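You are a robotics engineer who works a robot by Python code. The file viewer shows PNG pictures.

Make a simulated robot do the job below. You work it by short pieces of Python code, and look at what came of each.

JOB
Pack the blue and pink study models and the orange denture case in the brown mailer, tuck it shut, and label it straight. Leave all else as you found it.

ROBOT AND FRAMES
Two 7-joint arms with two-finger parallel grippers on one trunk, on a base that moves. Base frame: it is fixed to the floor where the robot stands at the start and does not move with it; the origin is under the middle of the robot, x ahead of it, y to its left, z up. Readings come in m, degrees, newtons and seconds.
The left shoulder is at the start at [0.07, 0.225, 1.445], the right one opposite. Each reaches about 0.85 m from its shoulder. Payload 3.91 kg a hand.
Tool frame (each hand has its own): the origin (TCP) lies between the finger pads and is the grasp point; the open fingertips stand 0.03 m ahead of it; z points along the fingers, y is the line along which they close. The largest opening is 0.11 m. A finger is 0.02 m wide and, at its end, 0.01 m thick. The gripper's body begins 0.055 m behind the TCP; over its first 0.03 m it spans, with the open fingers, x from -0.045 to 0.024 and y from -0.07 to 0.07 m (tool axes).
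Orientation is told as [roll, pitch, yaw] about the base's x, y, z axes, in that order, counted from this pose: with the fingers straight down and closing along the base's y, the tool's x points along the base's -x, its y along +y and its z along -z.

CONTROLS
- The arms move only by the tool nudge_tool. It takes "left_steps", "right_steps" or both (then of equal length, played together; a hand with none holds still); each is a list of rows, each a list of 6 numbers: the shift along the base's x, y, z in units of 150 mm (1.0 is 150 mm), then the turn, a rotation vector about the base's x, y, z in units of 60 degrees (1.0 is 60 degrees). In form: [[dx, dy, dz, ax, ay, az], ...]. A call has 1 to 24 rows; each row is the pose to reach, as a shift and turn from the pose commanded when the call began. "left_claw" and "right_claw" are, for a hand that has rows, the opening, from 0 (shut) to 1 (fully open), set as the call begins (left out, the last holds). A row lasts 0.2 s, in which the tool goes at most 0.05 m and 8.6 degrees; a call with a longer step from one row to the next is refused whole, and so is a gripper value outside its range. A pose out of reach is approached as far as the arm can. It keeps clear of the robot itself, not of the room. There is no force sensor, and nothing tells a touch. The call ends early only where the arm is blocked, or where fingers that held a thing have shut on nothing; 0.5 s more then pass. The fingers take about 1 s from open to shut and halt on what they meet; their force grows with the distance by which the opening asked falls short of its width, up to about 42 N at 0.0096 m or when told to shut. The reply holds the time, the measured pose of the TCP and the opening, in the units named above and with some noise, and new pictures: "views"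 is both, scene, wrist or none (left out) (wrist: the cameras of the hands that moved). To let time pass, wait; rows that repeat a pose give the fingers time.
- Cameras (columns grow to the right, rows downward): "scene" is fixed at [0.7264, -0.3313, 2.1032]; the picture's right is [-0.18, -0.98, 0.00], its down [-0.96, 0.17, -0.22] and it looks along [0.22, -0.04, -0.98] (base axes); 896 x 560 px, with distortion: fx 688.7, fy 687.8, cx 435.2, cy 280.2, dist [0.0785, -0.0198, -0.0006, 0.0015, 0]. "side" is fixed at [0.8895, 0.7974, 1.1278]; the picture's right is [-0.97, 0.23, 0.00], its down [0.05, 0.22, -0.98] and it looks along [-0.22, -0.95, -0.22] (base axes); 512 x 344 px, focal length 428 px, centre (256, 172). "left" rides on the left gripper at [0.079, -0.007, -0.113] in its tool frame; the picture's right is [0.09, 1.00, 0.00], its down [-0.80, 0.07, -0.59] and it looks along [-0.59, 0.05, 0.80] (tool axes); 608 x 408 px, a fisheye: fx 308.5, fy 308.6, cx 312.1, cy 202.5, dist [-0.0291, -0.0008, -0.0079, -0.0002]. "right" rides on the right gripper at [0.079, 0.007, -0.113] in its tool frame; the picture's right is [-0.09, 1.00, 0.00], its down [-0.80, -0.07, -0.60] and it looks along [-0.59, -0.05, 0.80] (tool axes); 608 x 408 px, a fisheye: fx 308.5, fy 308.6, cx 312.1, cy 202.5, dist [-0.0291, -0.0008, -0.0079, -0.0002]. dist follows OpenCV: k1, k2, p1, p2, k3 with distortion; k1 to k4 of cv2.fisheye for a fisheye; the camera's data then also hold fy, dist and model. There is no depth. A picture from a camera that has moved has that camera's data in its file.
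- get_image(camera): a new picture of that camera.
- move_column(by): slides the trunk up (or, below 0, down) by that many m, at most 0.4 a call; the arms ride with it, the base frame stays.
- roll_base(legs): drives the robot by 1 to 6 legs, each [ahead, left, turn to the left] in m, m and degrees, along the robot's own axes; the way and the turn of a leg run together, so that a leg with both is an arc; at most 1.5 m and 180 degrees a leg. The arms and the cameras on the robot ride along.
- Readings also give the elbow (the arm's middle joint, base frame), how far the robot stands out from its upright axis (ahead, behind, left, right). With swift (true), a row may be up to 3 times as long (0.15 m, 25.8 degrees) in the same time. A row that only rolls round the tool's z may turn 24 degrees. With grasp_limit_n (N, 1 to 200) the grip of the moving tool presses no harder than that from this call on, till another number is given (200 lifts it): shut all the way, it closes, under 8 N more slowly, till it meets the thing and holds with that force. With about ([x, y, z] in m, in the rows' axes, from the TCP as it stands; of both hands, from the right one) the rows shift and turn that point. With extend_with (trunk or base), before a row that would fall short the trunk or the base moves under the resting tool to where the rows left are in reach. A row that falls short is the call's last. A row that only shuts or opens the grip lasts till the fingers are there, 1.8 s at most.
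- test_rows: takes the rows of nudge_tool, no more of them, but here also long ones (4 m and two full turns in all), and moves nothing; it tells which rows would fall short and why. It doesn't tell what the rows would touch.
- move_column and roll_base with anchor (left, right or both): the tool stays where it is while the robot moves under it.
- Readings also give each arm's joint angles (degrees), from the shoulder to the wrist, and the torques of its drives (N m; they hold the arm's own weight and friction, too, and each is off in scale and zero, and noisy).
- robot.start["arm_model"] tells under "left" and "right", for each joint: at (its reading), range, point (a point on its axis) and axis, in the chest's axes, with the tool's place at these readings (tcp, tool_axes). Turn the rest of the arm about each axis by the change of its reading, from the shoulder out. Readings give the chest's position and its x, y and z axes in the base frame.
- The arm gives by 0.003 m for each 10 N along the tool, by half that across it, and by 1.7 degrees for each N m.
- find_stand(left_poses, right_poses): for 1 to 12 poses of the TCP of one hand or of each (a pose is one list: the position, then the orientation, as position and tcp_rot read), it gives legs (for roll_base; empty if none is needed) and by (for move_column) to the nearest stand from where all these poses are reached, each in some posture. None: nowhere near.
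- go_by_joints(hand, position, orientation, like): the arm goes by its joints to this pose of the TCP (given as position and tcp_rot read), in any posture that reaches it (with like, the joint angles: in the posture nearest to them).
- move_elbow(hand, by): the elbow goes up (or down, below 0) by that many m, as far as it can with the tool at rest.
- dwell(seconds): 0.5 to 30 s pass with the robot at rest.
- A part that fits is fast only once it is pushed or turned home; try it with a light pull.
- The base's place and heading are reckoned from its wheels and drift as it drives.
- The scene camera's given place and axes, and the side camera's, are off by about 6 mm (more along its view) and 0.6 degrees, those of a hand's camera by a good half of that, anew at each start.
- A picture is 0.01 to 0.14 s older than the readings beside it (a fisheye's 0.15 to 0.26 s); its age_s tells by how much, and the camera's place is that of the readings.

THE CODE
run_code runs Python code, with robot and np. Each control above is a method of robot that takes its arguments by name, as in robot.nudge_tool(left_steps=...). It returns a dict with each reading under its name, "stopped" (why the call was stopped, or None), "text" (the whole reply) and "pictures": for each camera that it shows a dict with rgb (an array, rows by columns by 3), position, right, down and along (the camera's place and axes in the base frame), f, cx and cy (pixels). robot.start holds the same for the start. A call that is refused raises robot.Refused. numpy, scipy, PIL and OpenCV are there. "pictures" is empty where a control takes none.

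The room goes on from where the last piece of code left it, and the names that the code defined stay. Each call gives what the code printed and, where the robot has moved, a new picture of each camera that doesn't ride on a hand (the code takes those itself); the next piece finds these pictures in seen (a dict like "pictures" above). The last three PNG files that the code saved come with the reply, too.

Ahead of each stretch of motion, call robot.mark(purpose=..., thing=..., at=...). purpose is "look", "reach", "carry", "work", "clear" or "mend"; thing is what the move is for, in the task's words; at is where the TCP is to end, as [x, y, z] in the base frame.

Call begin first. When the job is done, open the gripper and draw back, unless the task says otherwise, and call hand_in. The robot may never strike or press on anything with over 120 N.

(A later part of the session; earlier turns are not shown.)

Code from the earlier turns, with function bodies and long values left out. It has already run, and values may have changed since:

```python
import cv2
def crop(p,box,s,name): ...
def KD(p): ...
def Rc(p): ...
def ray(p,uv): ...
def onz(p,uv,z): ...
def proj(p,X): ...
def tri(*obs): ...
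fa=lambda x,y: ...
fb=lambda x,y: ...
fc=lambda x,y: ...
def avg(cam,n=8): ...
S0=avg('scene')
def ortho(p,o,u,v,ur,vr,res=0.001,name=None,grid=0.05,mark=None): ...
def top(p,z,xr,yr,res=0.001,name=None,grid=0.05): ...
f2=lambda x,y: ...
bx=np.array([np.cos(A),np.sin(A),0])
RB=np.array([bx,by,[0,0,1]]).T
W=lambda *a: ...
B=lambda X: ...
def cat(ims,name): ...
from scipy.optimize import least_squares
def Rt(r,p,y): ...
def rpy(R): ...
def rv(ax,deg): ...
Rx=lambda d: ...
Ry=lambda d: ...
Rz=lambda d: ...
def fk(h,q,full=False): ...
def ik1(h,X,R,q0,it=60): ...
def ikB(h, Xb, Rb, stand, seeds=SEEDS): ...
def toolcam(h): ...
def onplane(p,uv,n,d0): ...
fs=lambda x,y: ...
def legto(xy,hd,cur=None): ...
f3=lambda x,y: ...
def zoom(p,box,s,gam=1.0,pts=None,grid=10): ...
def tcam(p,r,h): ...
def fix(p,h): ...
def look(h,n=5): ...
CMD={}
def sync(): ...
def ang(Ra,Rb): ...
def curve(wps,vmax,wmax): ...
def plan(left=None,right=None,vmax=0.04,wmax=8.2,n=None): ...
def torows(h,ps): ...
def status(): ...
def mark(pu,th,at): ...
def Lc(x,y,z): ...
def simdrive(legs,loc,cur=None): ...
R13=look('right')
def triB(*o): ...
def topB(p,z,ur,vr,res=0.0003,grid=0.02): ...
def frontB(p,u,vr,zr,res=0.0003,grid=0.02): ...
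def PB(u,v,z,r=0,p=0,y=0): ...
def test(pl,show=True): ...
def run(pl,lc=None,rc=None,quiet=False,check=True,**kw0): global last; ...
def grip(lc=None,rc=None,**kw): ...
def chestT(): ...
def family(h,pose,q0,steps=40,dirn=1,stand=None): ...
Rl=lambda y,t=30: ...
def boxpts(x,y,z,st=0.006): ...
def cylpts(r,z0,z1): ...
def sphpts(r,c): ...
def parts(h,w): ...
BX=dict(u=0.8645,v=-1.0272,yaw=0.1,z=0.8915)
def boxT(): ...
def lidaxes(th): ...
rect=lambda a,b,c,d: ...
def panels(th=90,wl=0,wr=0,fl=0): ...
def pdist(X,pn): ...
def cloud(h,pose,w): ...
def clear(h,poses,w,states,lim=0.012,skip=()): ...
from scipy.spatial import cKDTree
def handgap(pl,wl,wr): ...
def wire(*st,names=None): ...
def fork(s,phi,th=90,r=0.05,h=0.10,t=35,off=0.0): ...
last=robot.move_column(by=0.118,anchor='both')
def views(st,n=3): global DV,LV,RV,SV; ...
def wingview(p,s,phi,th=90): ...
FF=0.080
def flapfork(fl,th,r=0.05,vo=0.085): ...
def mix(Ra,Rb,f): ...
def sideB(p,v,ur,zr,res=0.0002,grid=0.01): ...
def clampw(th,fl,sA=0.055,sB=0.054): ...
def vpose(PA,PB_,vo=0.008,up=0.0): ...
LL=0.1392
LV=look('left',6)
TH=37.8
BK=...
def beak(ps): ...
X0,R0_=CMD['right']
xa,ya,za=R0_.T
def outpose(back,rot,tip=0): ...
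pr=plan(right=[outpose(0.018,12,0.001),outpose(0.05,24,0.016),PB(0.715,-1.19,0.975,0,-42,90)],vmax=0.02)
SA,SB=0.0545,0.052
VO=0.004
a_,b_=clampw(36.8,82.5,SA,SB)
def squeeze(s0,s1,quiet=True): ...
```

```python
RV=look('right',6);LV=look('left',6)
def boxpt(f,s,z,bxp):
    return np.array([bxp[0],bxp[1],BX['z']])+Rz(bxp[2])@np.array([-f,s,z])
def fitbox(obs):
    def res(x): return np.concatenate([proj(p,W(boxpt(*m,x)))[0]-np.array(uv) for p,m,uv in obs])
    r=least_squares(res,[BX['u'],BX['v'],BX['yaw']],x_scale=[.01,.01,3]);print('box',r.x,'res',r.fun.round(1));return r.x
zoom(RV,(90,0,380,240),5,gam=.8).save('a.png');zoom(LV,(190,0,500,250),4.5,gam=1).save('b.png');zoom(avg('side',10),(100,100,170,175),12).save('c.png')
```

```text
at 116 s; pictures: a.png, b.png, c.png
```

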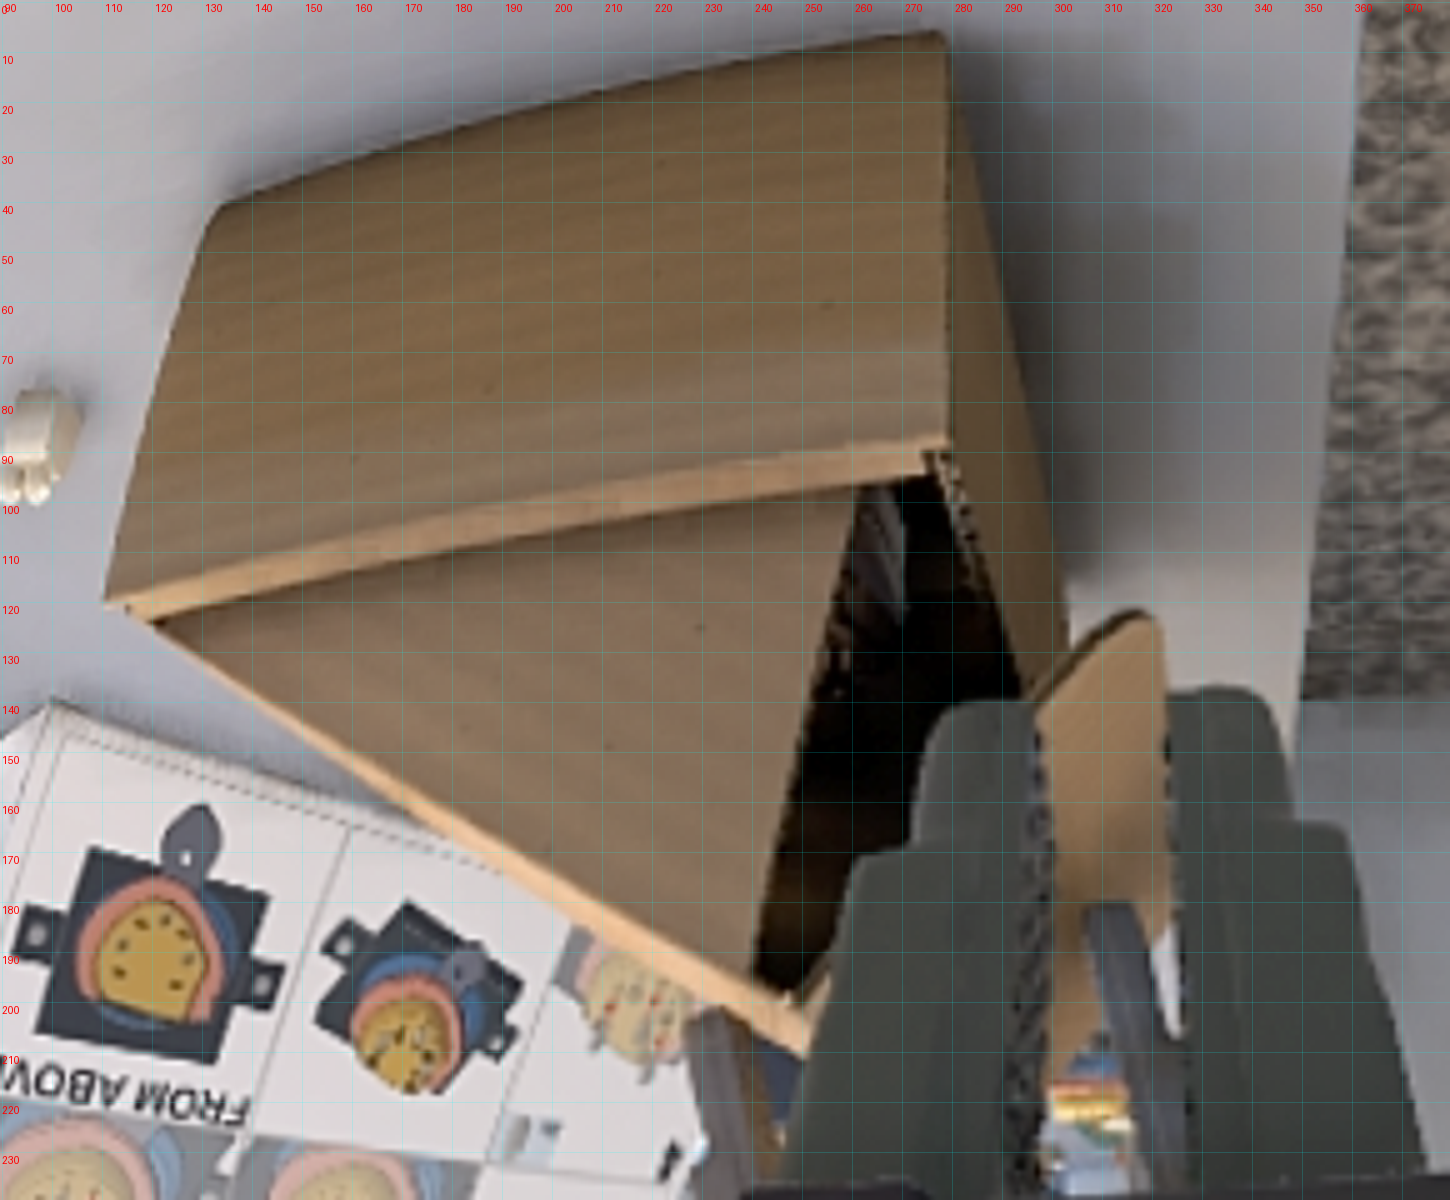

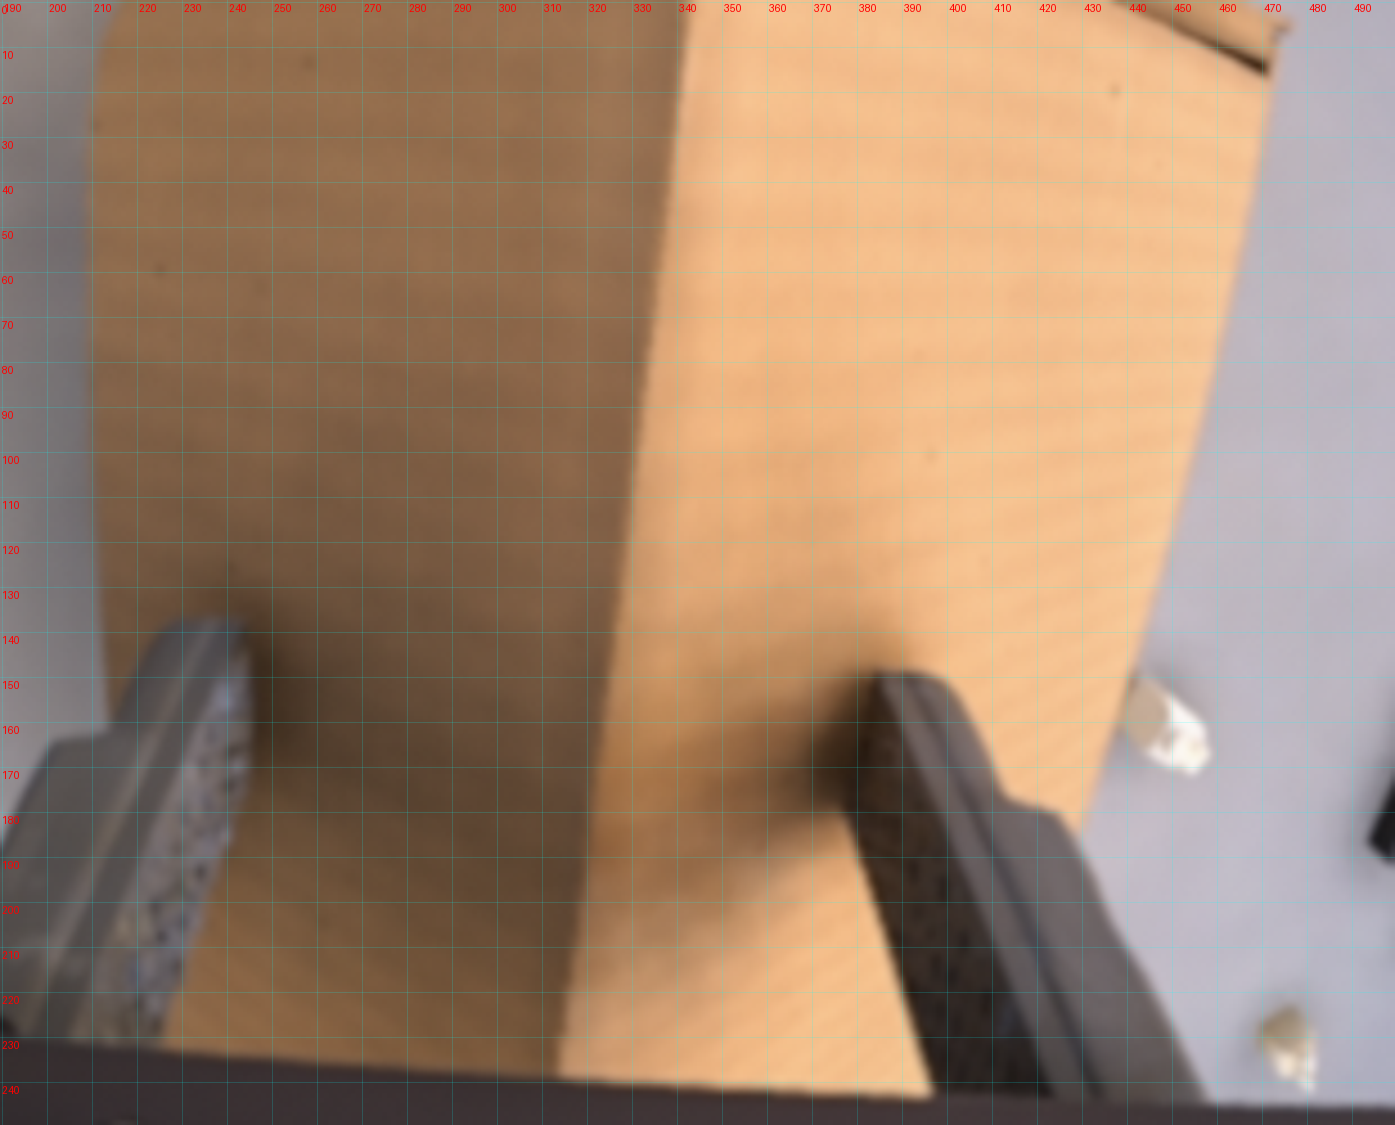

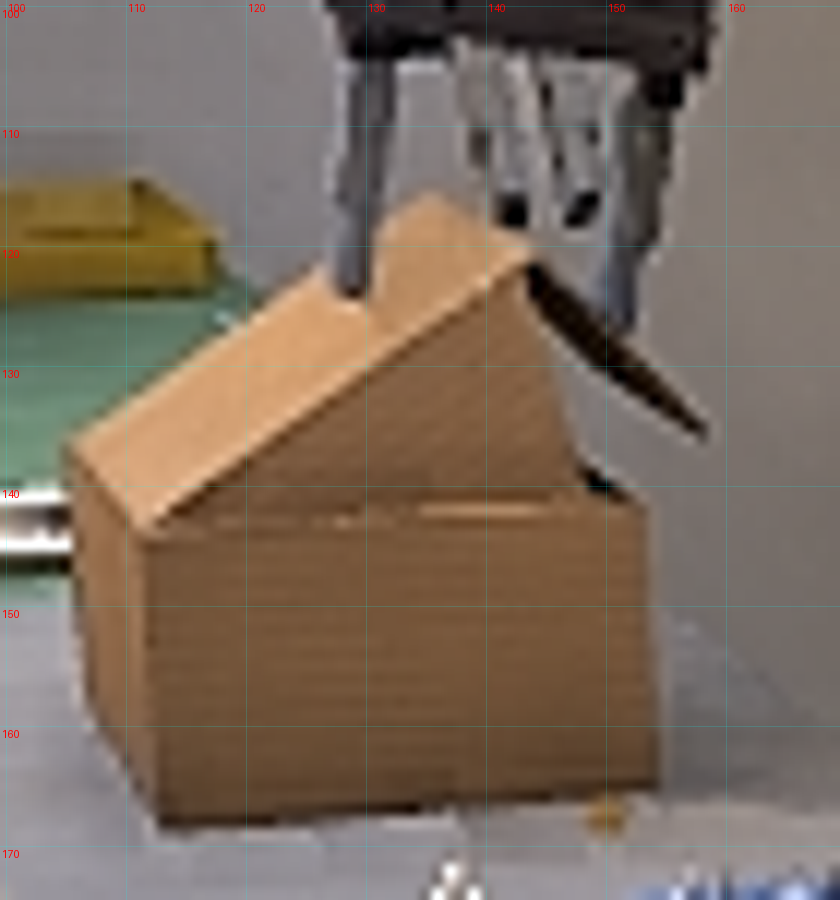

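```python
x=fitbox([(RV,(.1430,-.108,-.002),(279.3,86)),(RV,(-.0015,-.108,-.002),(110.3,119.5)),(RV,(.1425,-.1075,-.0885),(278.5,5.5)),(RV,(-.001,-.1075,-.0885),(132.5,41)),(LV,(-.0015,.108,-.002),(477,4.5))])
BX.update(u=x[0],v=x[1],yaw=x[2])
o,a,n,l=lidaxes(0)
for nm,uv,v in[('lid edge',(180,165.5),-.099),('lid edge',(240,197),-.099),('lid end',(249,200.5),-.097),('flap',(297,140.5),-.09),('flap',(303,133.5),-.09)]:
    q=B(onplane(RV,uv,W(l),o@l+v))-o;print(nm,round(q@a,4),round(q[2],4),round(np.degrees(np.arctan2(q[2],q@a)),1))
print('hinge line',B(onz(LV,(470,40),.8925)),B(onz(LV,(432,175),.8925)),'ridge',B(onz(LV,(341.5,10),.966)),B(onz(LV,(314,235),.966)))
XL,RL=(LV['tcp']+np.array(last['left_position']))/2,LV['Rtool'];w=last['left_gripper_width']
for s_ in(1,-1):
    q=B(XL+RL@[0,s_*w/2,.029])-o;print('tip',s_,round(q@a,4),round(q@l,4),round(q[2],4))
print('die',B(onz(S0,f2(1350,327),0.815)))
ub=BX['u']+.0015
pr=plan(right=[PB(0.80,-1.20,0.985,0,-30,115),PB(0.895,-1.15,0.975,0,-10,160),PB(ub+.024,-1.04,0.935,0,0,180),PB(ub+.016,-1.028,0.895,0,0,180)])
clear('right',pr['right'],.08,(33,90,90,80),.02);handgap(pr,.07,.08);test(pr)
```

```text
box [ 0.8762 -1.0307  0.4722] res [-0.2 -0.3  1.3  0.5 -0.5  0.5  0.6  1.7 -0.8  1.8]
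lid edge 0.068 0.0449 33.4
lid edge 0.1138 0.0717 32.2
lid end 0.1192 0.074 31.8
flap 0.1516 0.033 12.3
flap 0.156 0.0281 10.2
hinge line [ 0.8742 -0.95    0.8925] [ 0.8737 -1.0639  0.8925] ridge [ 0.7574 -0.9499  0.966 ] [ 0.7585 -1.0514  0.966 ]
tip 1 0.079 0.0066 0.0525
tip -1 0.1481 0.0062 0.0391
die [ 0.961  -1.1054  0.815 ]
right near: {('f+', 'lid'): (0.0052, 14), ('f+', 'back'): (0.0052, 14), ('f-', 'lid'): (0.006, 14), ('f-', 'back'): (0.006, 14)}
hand gap 0.039 row 14
15 rows: right hand would fall short: row 14, 15 (row 14: the arm would meet the other arm; short by 0.024 m and 2.0 degrees; another posture of the arm reaches the last pose; with extend_with the robot looks for a place from which the rows are in reach)
at 116 s; pictures: scene, side
```

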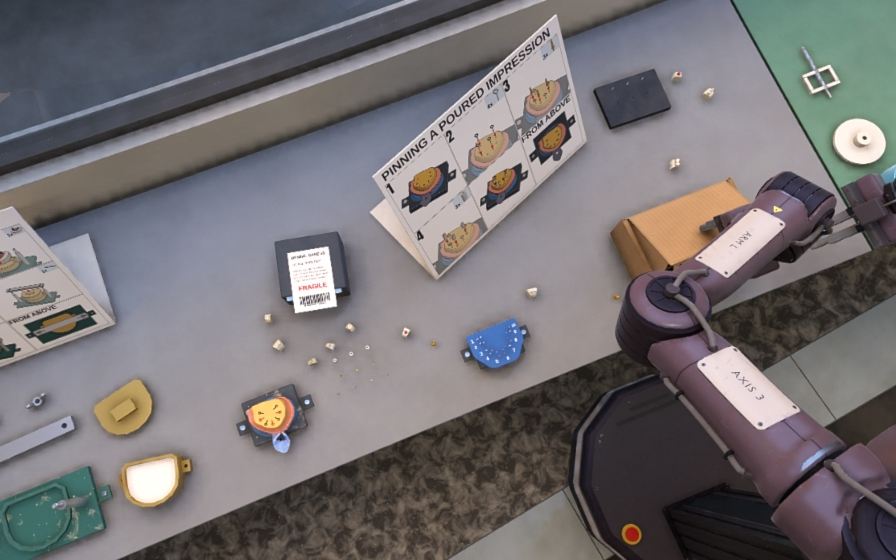

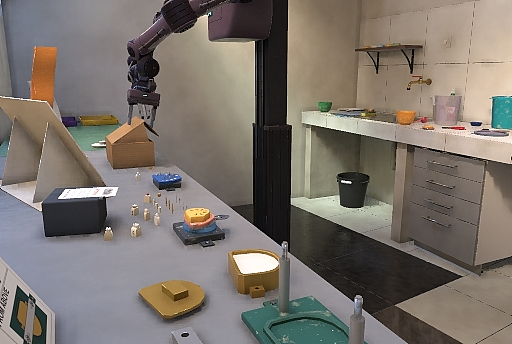

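```python
BX.update(u=0.8752,v=-1.0295,yaw=0.4);ub=BX['u']+.0015
def brace(du,v,z,roll): return (W(ub+.0105+du,v,z),RB@Rz(BX['yaw'])@Rx(roll)@Rt(0,0,180))
def clampB(th,fl,sB,w,gap=0.0):
    o,a,n,l=lidaxes(th);b_=clampw(th,fl,0.05,sB)[1];p0=o-n*(.0014+gap);t0=(b_-p0)@a;d=np.linalg.norm(b_-p0-a*t0)
    return p0+a*(t0-np.sqrt(w*w-d*d)),b_
for th,fl,sb in((32.3,80,.045),(32.3,82,.045),(32.3,83,.046)):
    a_,b_=clampB(th,fl,sb,.0704);print(a_,b_)
print(B(XL+RL@[0,w/2,.029]),B(XL+RL@[0,-w/2,.029]))
sq=[(33.5,85),(35,90),(36.5,96),(37.5,102),(37.5,108),(37,114)]
for roll,v in((15,-1.04),(22,-1.045),(30,-1.045)):
    pr=plan(right=[PB(0.81,-1.20,0.985,0,-32,115),(W(0.895,-1.15,0.965),RB@Rx(roll+5)@Rt(0,0,160)),brace(.014,v-.025,.925,roll),brace(.007,v,.888,roll)])
    clear('right',pr['right'],.075,(37,90,90,80),.02);handgap(pr,.07,.075);test(pr)
    k=len(pr['right'])
    pl={'right':pr['right']+[brace(0,v,.888,roll)]*6,'left':[CMD['left']]*k+[vpose(*clampB(*s_,.0455,.0704),.005) for s_ in sq]};test(pl)
print([rpy(RB.T@p[1]).round(0)[0] for p in pl['left'][-7:]])
```

```text
[ 0.7949 -1.0301  0.9436] [ 0.7253 -1.0305  0.9331]
[ 0.796  -1.0301  0.9429] [ 0.7265 -1.0305  0.932 ]
[ 0.7957 -1.0301  0.9431] [ 0.7264 -1.0305  0.9307]
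[ 0.7972 -1.0248  0.9437] [ 0.7281 -1.0257  0.9303]
right near: {('f+', 'lid'): (0.007, 14), ('f+', 'wr'): (0.0191, 11), ('f+', 'back'): (0.007, 14), ('f+', 'sr'): (0.0173, 11), ('f+', 'sri'): (0.019, 11), ('f-', 'lid'): (0.0075, 14), ('f-', 'back'): (0.0075, 14), ('body', 'lid'): (0.0196, 14)}
hand gap 0.041 row 14
15 rows: every row is in reach
21 rows: every row is in reach
right near: {('f+', 'lid'): (0.007, 14), ('f+', 'wr'): (0.0163, 11), ('f+', 'back'): (0.007, 14), ('f+', 'sr'): (0.0136, 11), ('f+', 'sri'): (0.0154, 11), ('f-', 'lid'): (0.0075, 14), ('f-', 'back'): (0.0075, 14), ('body', 'lid'): (0.016, 14), ('body', 'wr'): (0.0182, 14)}
hand gap 0.045 row 14
15 rows: every row is in reach
21 rows: every row is in reach
right near: {('f+', 'lid'): (0.007, 14), ('f+', 'wr'): (0.0115, 11), ('f+', 'back'): (0.007, 14), ('f+', 'sr'): (0.011, 11), ('f+', 'sri'): (0.0107, 11), ('f-', 'lid'): (0.0075, 14), ('f-', 'back'): (0.0075, 14), ('body', 'lid'): (0.0085, 14), ('body', 'wr'): (0.009, 14), ('body', 'back'): (0.0149, 14), ('body', 'sri'): (0.0174, 14)}
hand gap 0.049 row 14
15 rows: every row is in reach
21 rows: every row is in reach
[np.float64(11.0), np.float64(9.0), np.float64(8.0), np.float64(6.0), np.float64(4.0), np.float64(3.0), np.float64(2.0)]
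at 116 s; pictures: scene, side
```

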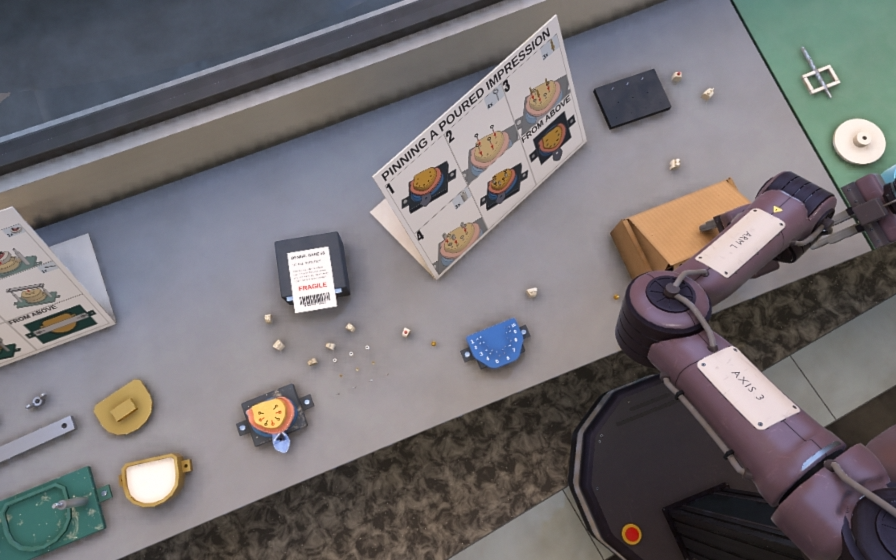

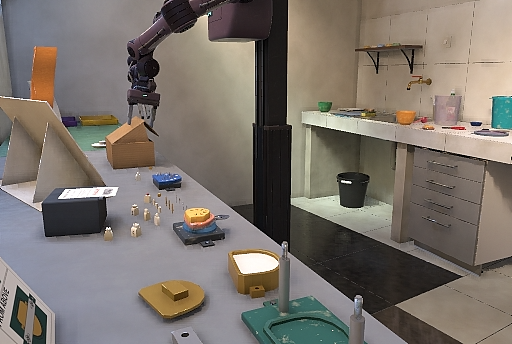

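```python
ROLL,VB=18,-1.042
pr=plan(right=[PB(0.81,-1.20,0.985,0,-32,115),(W(0.897,-1.15,0.965),RB@Rx(ROLL+5)@Rt(0,0,160)),brace(.015,VB-.025,.925,ROLL),brace(.006,VB,.888,ROLL)])
mark('reach','back wall of the brown mailer',brace(0,VB,.888,ROLL)[0])
run(pr,rc=0.075)
views((32.3,90,90,82));print(B(RV['tcp']),B(LV['tcp']))
zoom(RV,(0,0,608,330),3,gam=.8,grid=20,pts=wire(32.3,90,90,82,names=('back',))).save('b.png')
```

```text
t 120.5 stopped None chest [ 0.3323 -1.0169  1.4378]
left W [ 0.9466 -0.8517  0.9652] B [ 0.756  -1.0246  0.9652] rpyB [ 10.6  -0.5 -89.3] err [-1.3 -0.2  0.3] 0.6 w 0.0737 
   q [64.7, 12.2, -98.8, 83.7, -68.1, -33.0, 68.2] elbowB [ 0.6595 -0.7445  1.3093] 
   tq [15.07, -0.24, 6.21, 1.91, 0.25, -0.51, 0.03]
right W [ 1.0845 -0.8415  0.888 ] B [ 0.8931 -1.0424  0.888 ] rpyB [ -18.1    0.3 -179.5] err [ 0.  -0.4  0. ] 0.3 w 0.0747 
   q [67.8, -0.5, -126.4, 34.5, -35.4, 25.1, -38.2] elbowB [ 0.668  -1.2222  1.3134] 
   tq [18.7, -1.04, 4.23, -1.7, 0.13, 0.31, 0.04]
[ 0.8926 -1.0416  0.8876] [ 0.7579 -1.0247  0.9647]
at 121 s; pictures: scene, side, a.png, c.png, b.png
```

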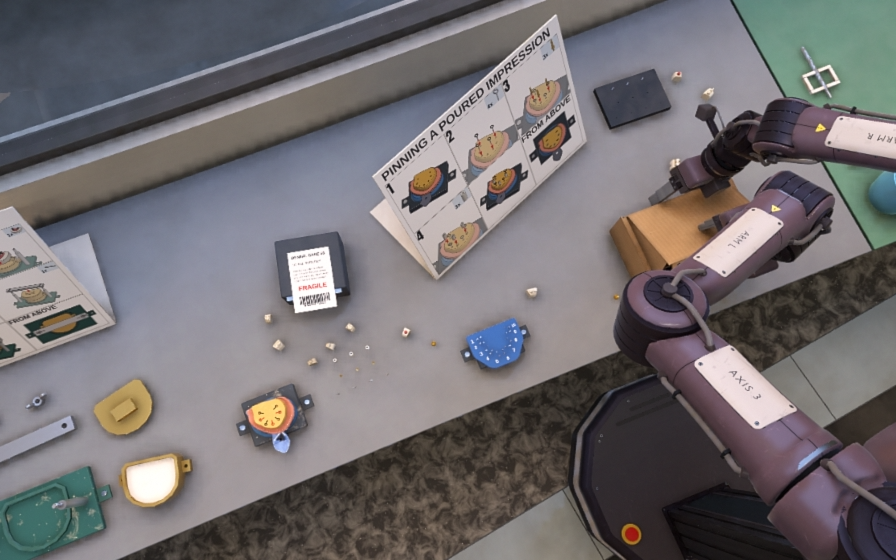

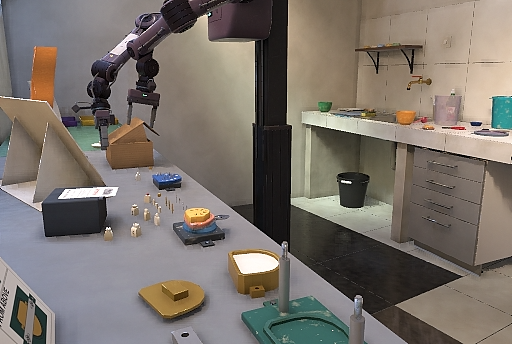

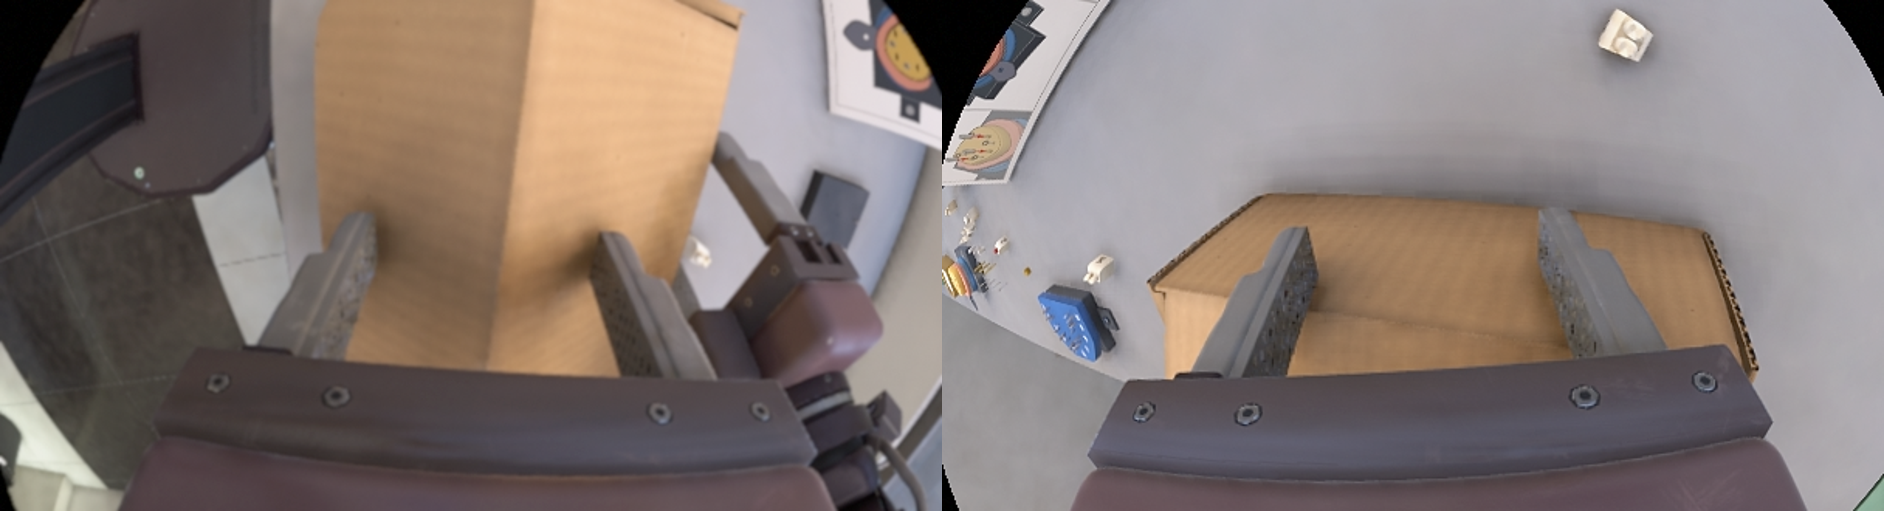

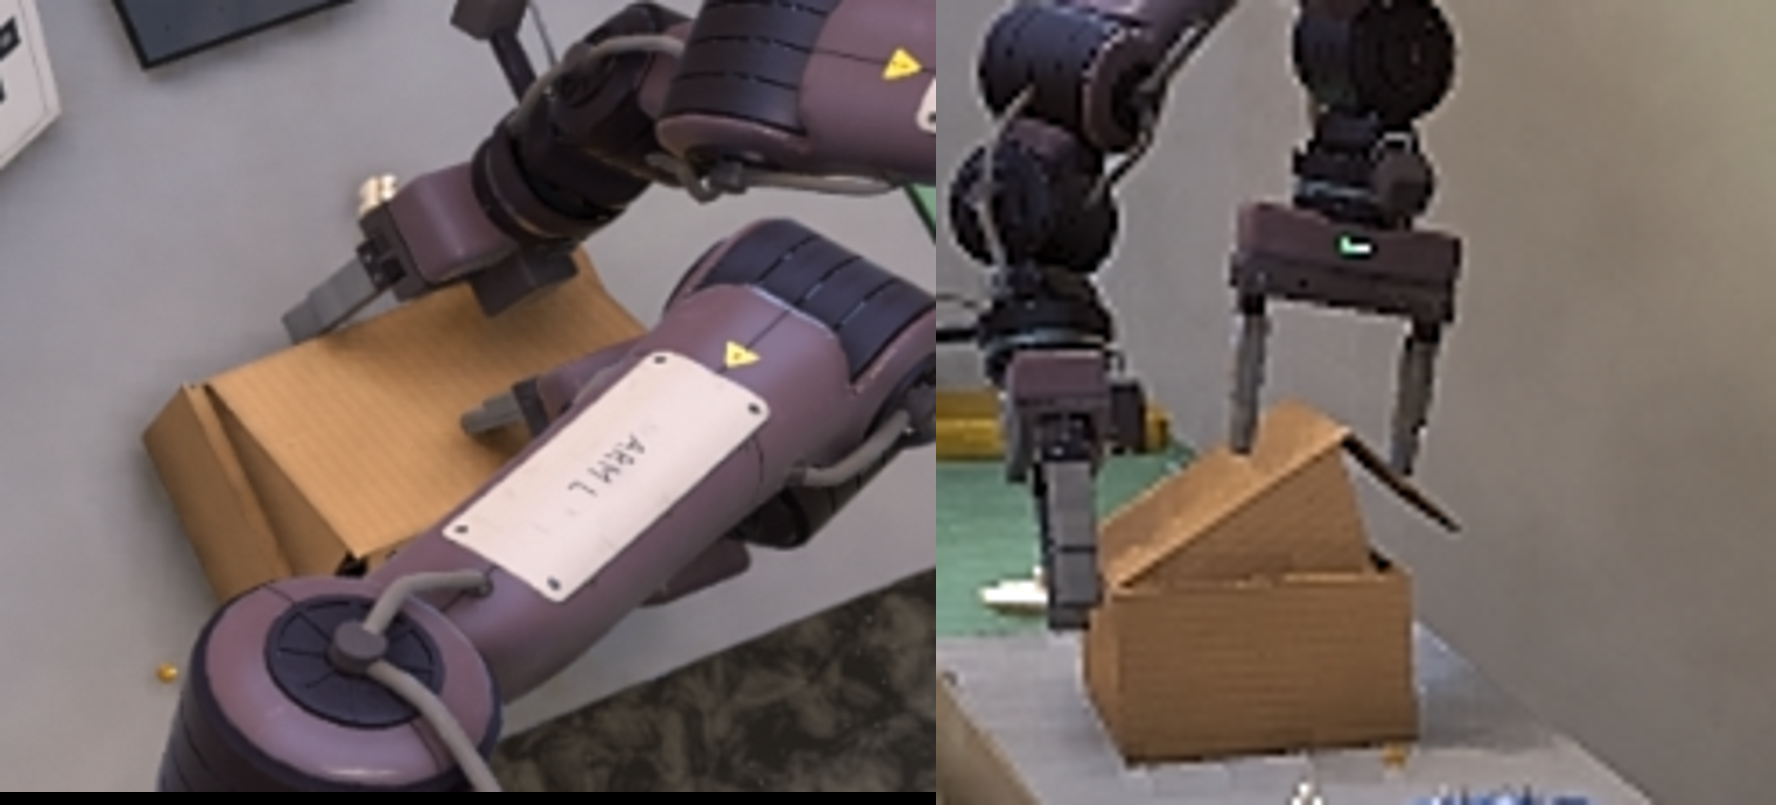

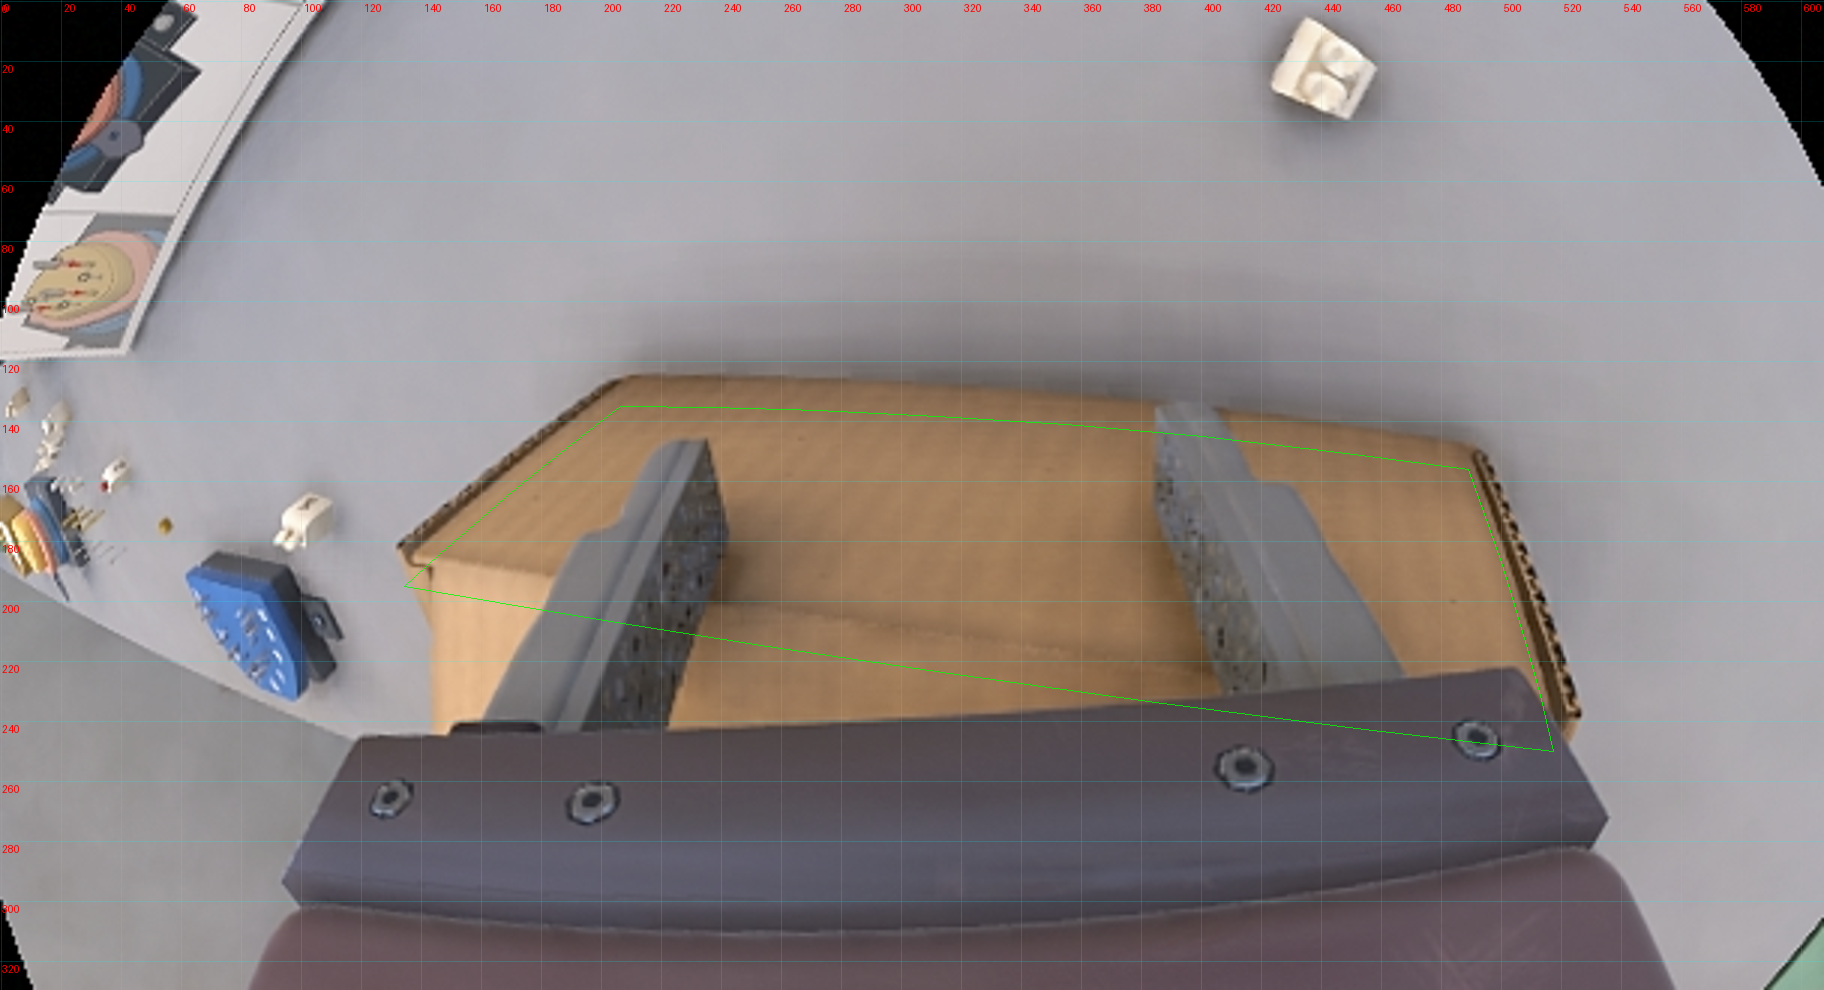

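```python
x=fitbox([(RV,(-.001,.1075,-.0885),(206,125)),(RV,(-.0015,.108,-.002),(132,182)),(RV,(-.001,-.1075,-.0885),(494,149)),(RV,(-.0015,-.108,-.002),(526,238))])
BX.update(u=x[0],v=x[1],yaw=x[2])
LV=look('left',6);zoom(LV,(170,0,500,250),4.5).save('a.png')
def linefit(p,uv,fn):
    # miss distance between a pixel's ray and a line along the hinge direction through fn
    o_,d=ray(p,uv);o_,d=B(o_),B(d);l=lidaxes(0)[3];nn=np.cross(d,l);return (fn-o_)@nn/np.linalg.norm(nn)
def fitlid(ridge,tip,x0=(31,78,.047)):
    XL,RL=(LV['tcp']+np.array(last['left_position']))/2,LV['Rtool'];bt=B(XL+RL@[0,-last['left_gripper_width']/2,.0285]);l=lidaxes(0)[3]
    def res(x):
        o,a,n,_=lidaxes(x[0]);e=clampw(x[0],x[1],0,x[2])[1]-bt;e=e-l*(e@l)
        return np.r_[[linefit(LV,uv,o+a*(LL+.001)-n*.001) for uv in ridge],[linefit(LV,uv,clampw(x[0],x[1],0,FF)[1]) for uv in tip],e[[0,2]]]*1000
    r=least_squares(res,x0,x_scale=[5,5,.01]);print(r.x,r.fun.round(1),'B tip',bt);return r.x
g=LV['rgb'].astype(float);rg=g[...,0]-g[...,2]
ridge=[(300+np.argmax(np.diff(cv2.GaussianBlur(g[...,0],(0,0),1.2)[y,300:360]))+.5,y) for y in(30,90,150)]
tip=[(185+np.argmax(np.diff(cv2.GaussianBlur(rg,(0,0),1.2)[y,185:230]))+.5,y) for y in(50,90,130)];print(ridge,tip)
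s0=fitlid(ridge,tip)
```

```text
box [ 0.8814 -1.0319 -0.5502] res [ 1.1 -0.   1.3 -0.7 -1.   0.1 -0.4 -0.4]
[(np.float64(341.5), 30), (np.float64(333.5), 90), (np.float64(326.5), 150)] [(np.float64(202.5), 50), (np.float64(203.5), 90), (np.float64(205.5), 130)]
[29.8267 75.2327  0.0452] [ 0.8  0.5 -0.2  0.1 -0.4 -0.8  1.  -1. ] B tip [ 0.726  -1.0253  0.9301]
at 121 s; pictures: a.png
```

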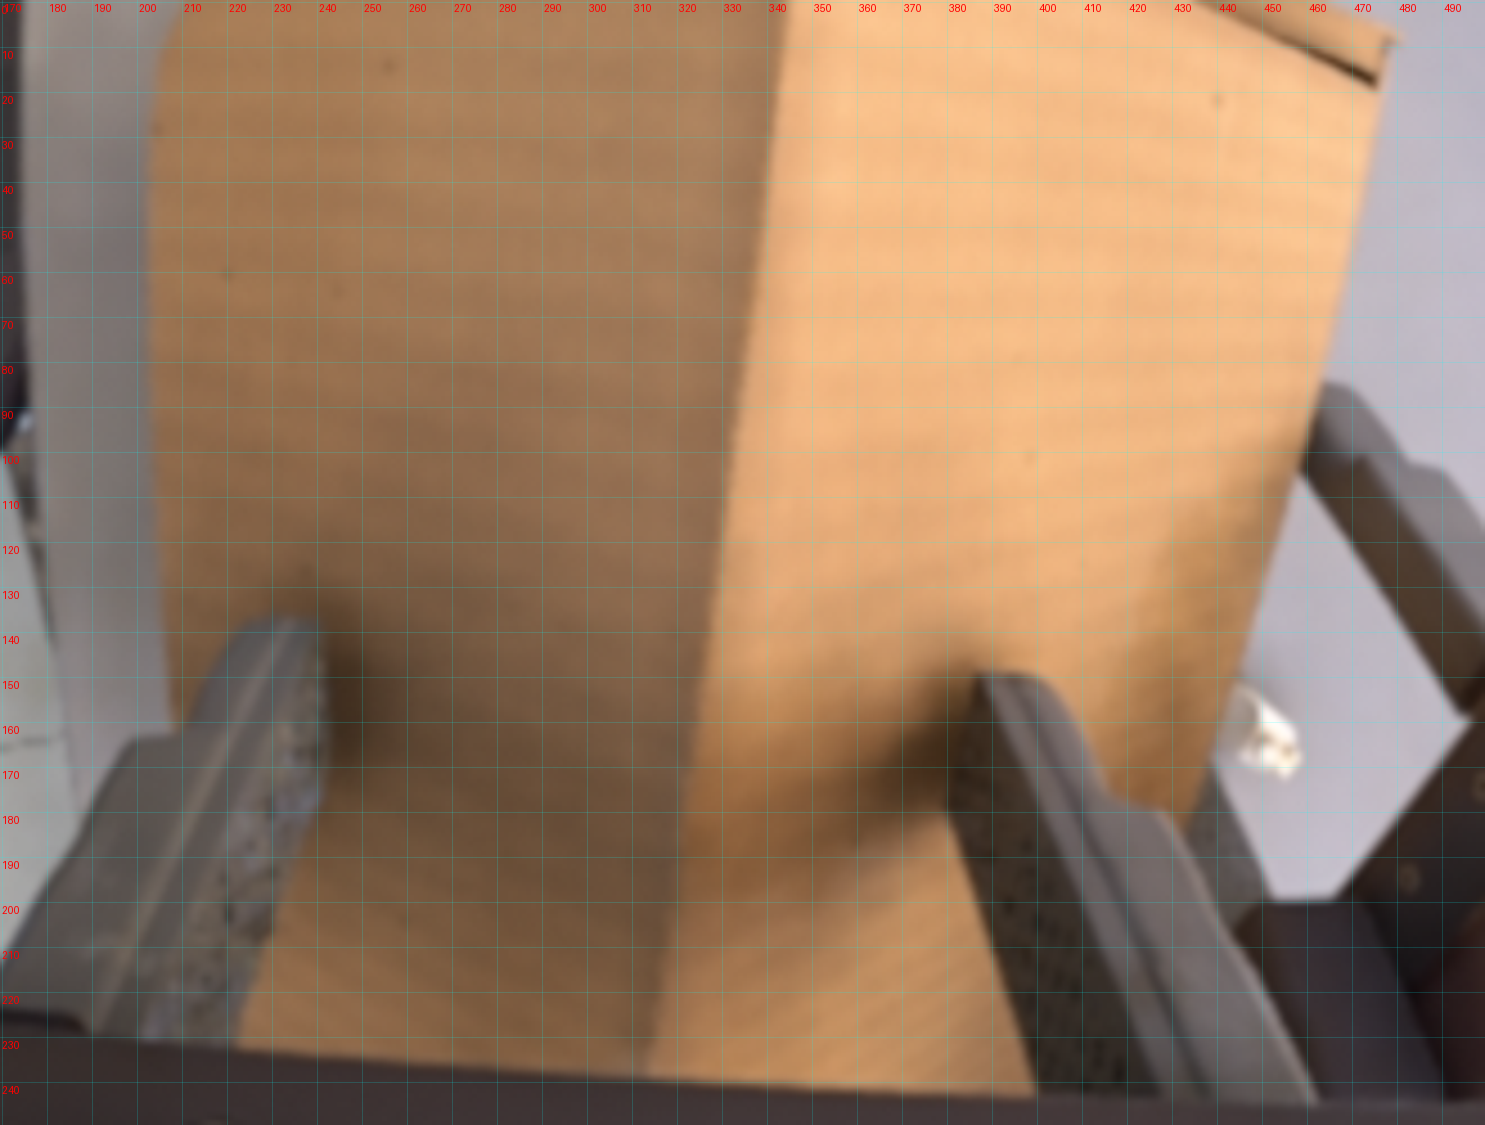

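```python
for h,p in(('right',RV),('left',LV)): CMD[h]=((p['tcp']+np.array(last[h+'_position']))/2,CMD[h][1])
WL=0.0737;RLc=CMD['left'][1];XRc,RRc=CMD['right'];u0=0.8808
def bpose(th,fl,sB,R=None,v=-1.0262):
    R=RLc if R is None else R;b_=clampw(th,fl,0,sB)[1].copy();b_[1]=v
    return (W(b_)-R@[0,-WL/2,.0285],R)
pl={'left':[],'right':[]};BX['yaw']=0.2
for du,th,fl in[(.001,31.3,78),(.004,33.3,82),(.007,35.3,87),(.010,37,92),(.012,38.3,97)]:
    BX['u']=u0-du;pl['left'].append(bpose(th,fl,.0455));pl['right'].append((XRc-bx*du,RRc))
print([B(p[0]).round(4) for p in [CMD['left']]+pl['left']]);handgap(pl,WL,.075)
mark('work','tuck flap of the brown mailer',pl['left'][-1][0])
run(pl)
views((38.3,90,90,97))
```

```text
[array([ 0.7569, -1.0247,  0.965 ]), array([ 0.7585, -1.0258,  0.9663]), array([ 0.7592, -1.0258,  0.9692]), array([ 0.7607, -1.0258,  0.9717]), array([ 0.7621, -1.0258,  0.9734]), array([ 0.7644, -1.0258,  0.9741])]
hand gap 0.02 row 4
t 121.8 stopped None chest [ 0.3325 -1.0172  1.4378]
left W [ 0.9546 -0.8518  0.9751] B [ 0.7638 -1.0264  0.9751] rpyB [ 10.5  -0.3 -89.5] err [-0.5 -0.6  1. ] 0.6 w 0.0737 
   q [65.6, 12.0, -97.8, 83.3, -69.5, -32.1, 68.3] elbowB [ 0.6636 -0.7514  1.3106] 
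   tq [15.9, -0.66, 6.53, 1.14, 0.43, -0.75, 0.05]
right W [ 1.0749 -0.8447  0.8904] B [ 0.8831 -1.0436  0.8904] rpyB [ -18.     0.6 -179.7] err [ 2.5 -1.1  2.6] 0.6 w 0.0747 
   q [69.0, 2.6, -124.7, 41.1, -35.5, 21.1, -37.5] elbowB [ 0.6693 -1.2395  1.3209] 
   tq [15.84, -2.04, 4.58, 0.41, -0.08, 0.83, 0.02]
at 122 s; pictures: scene, side, a.png, b.png, c.png
```

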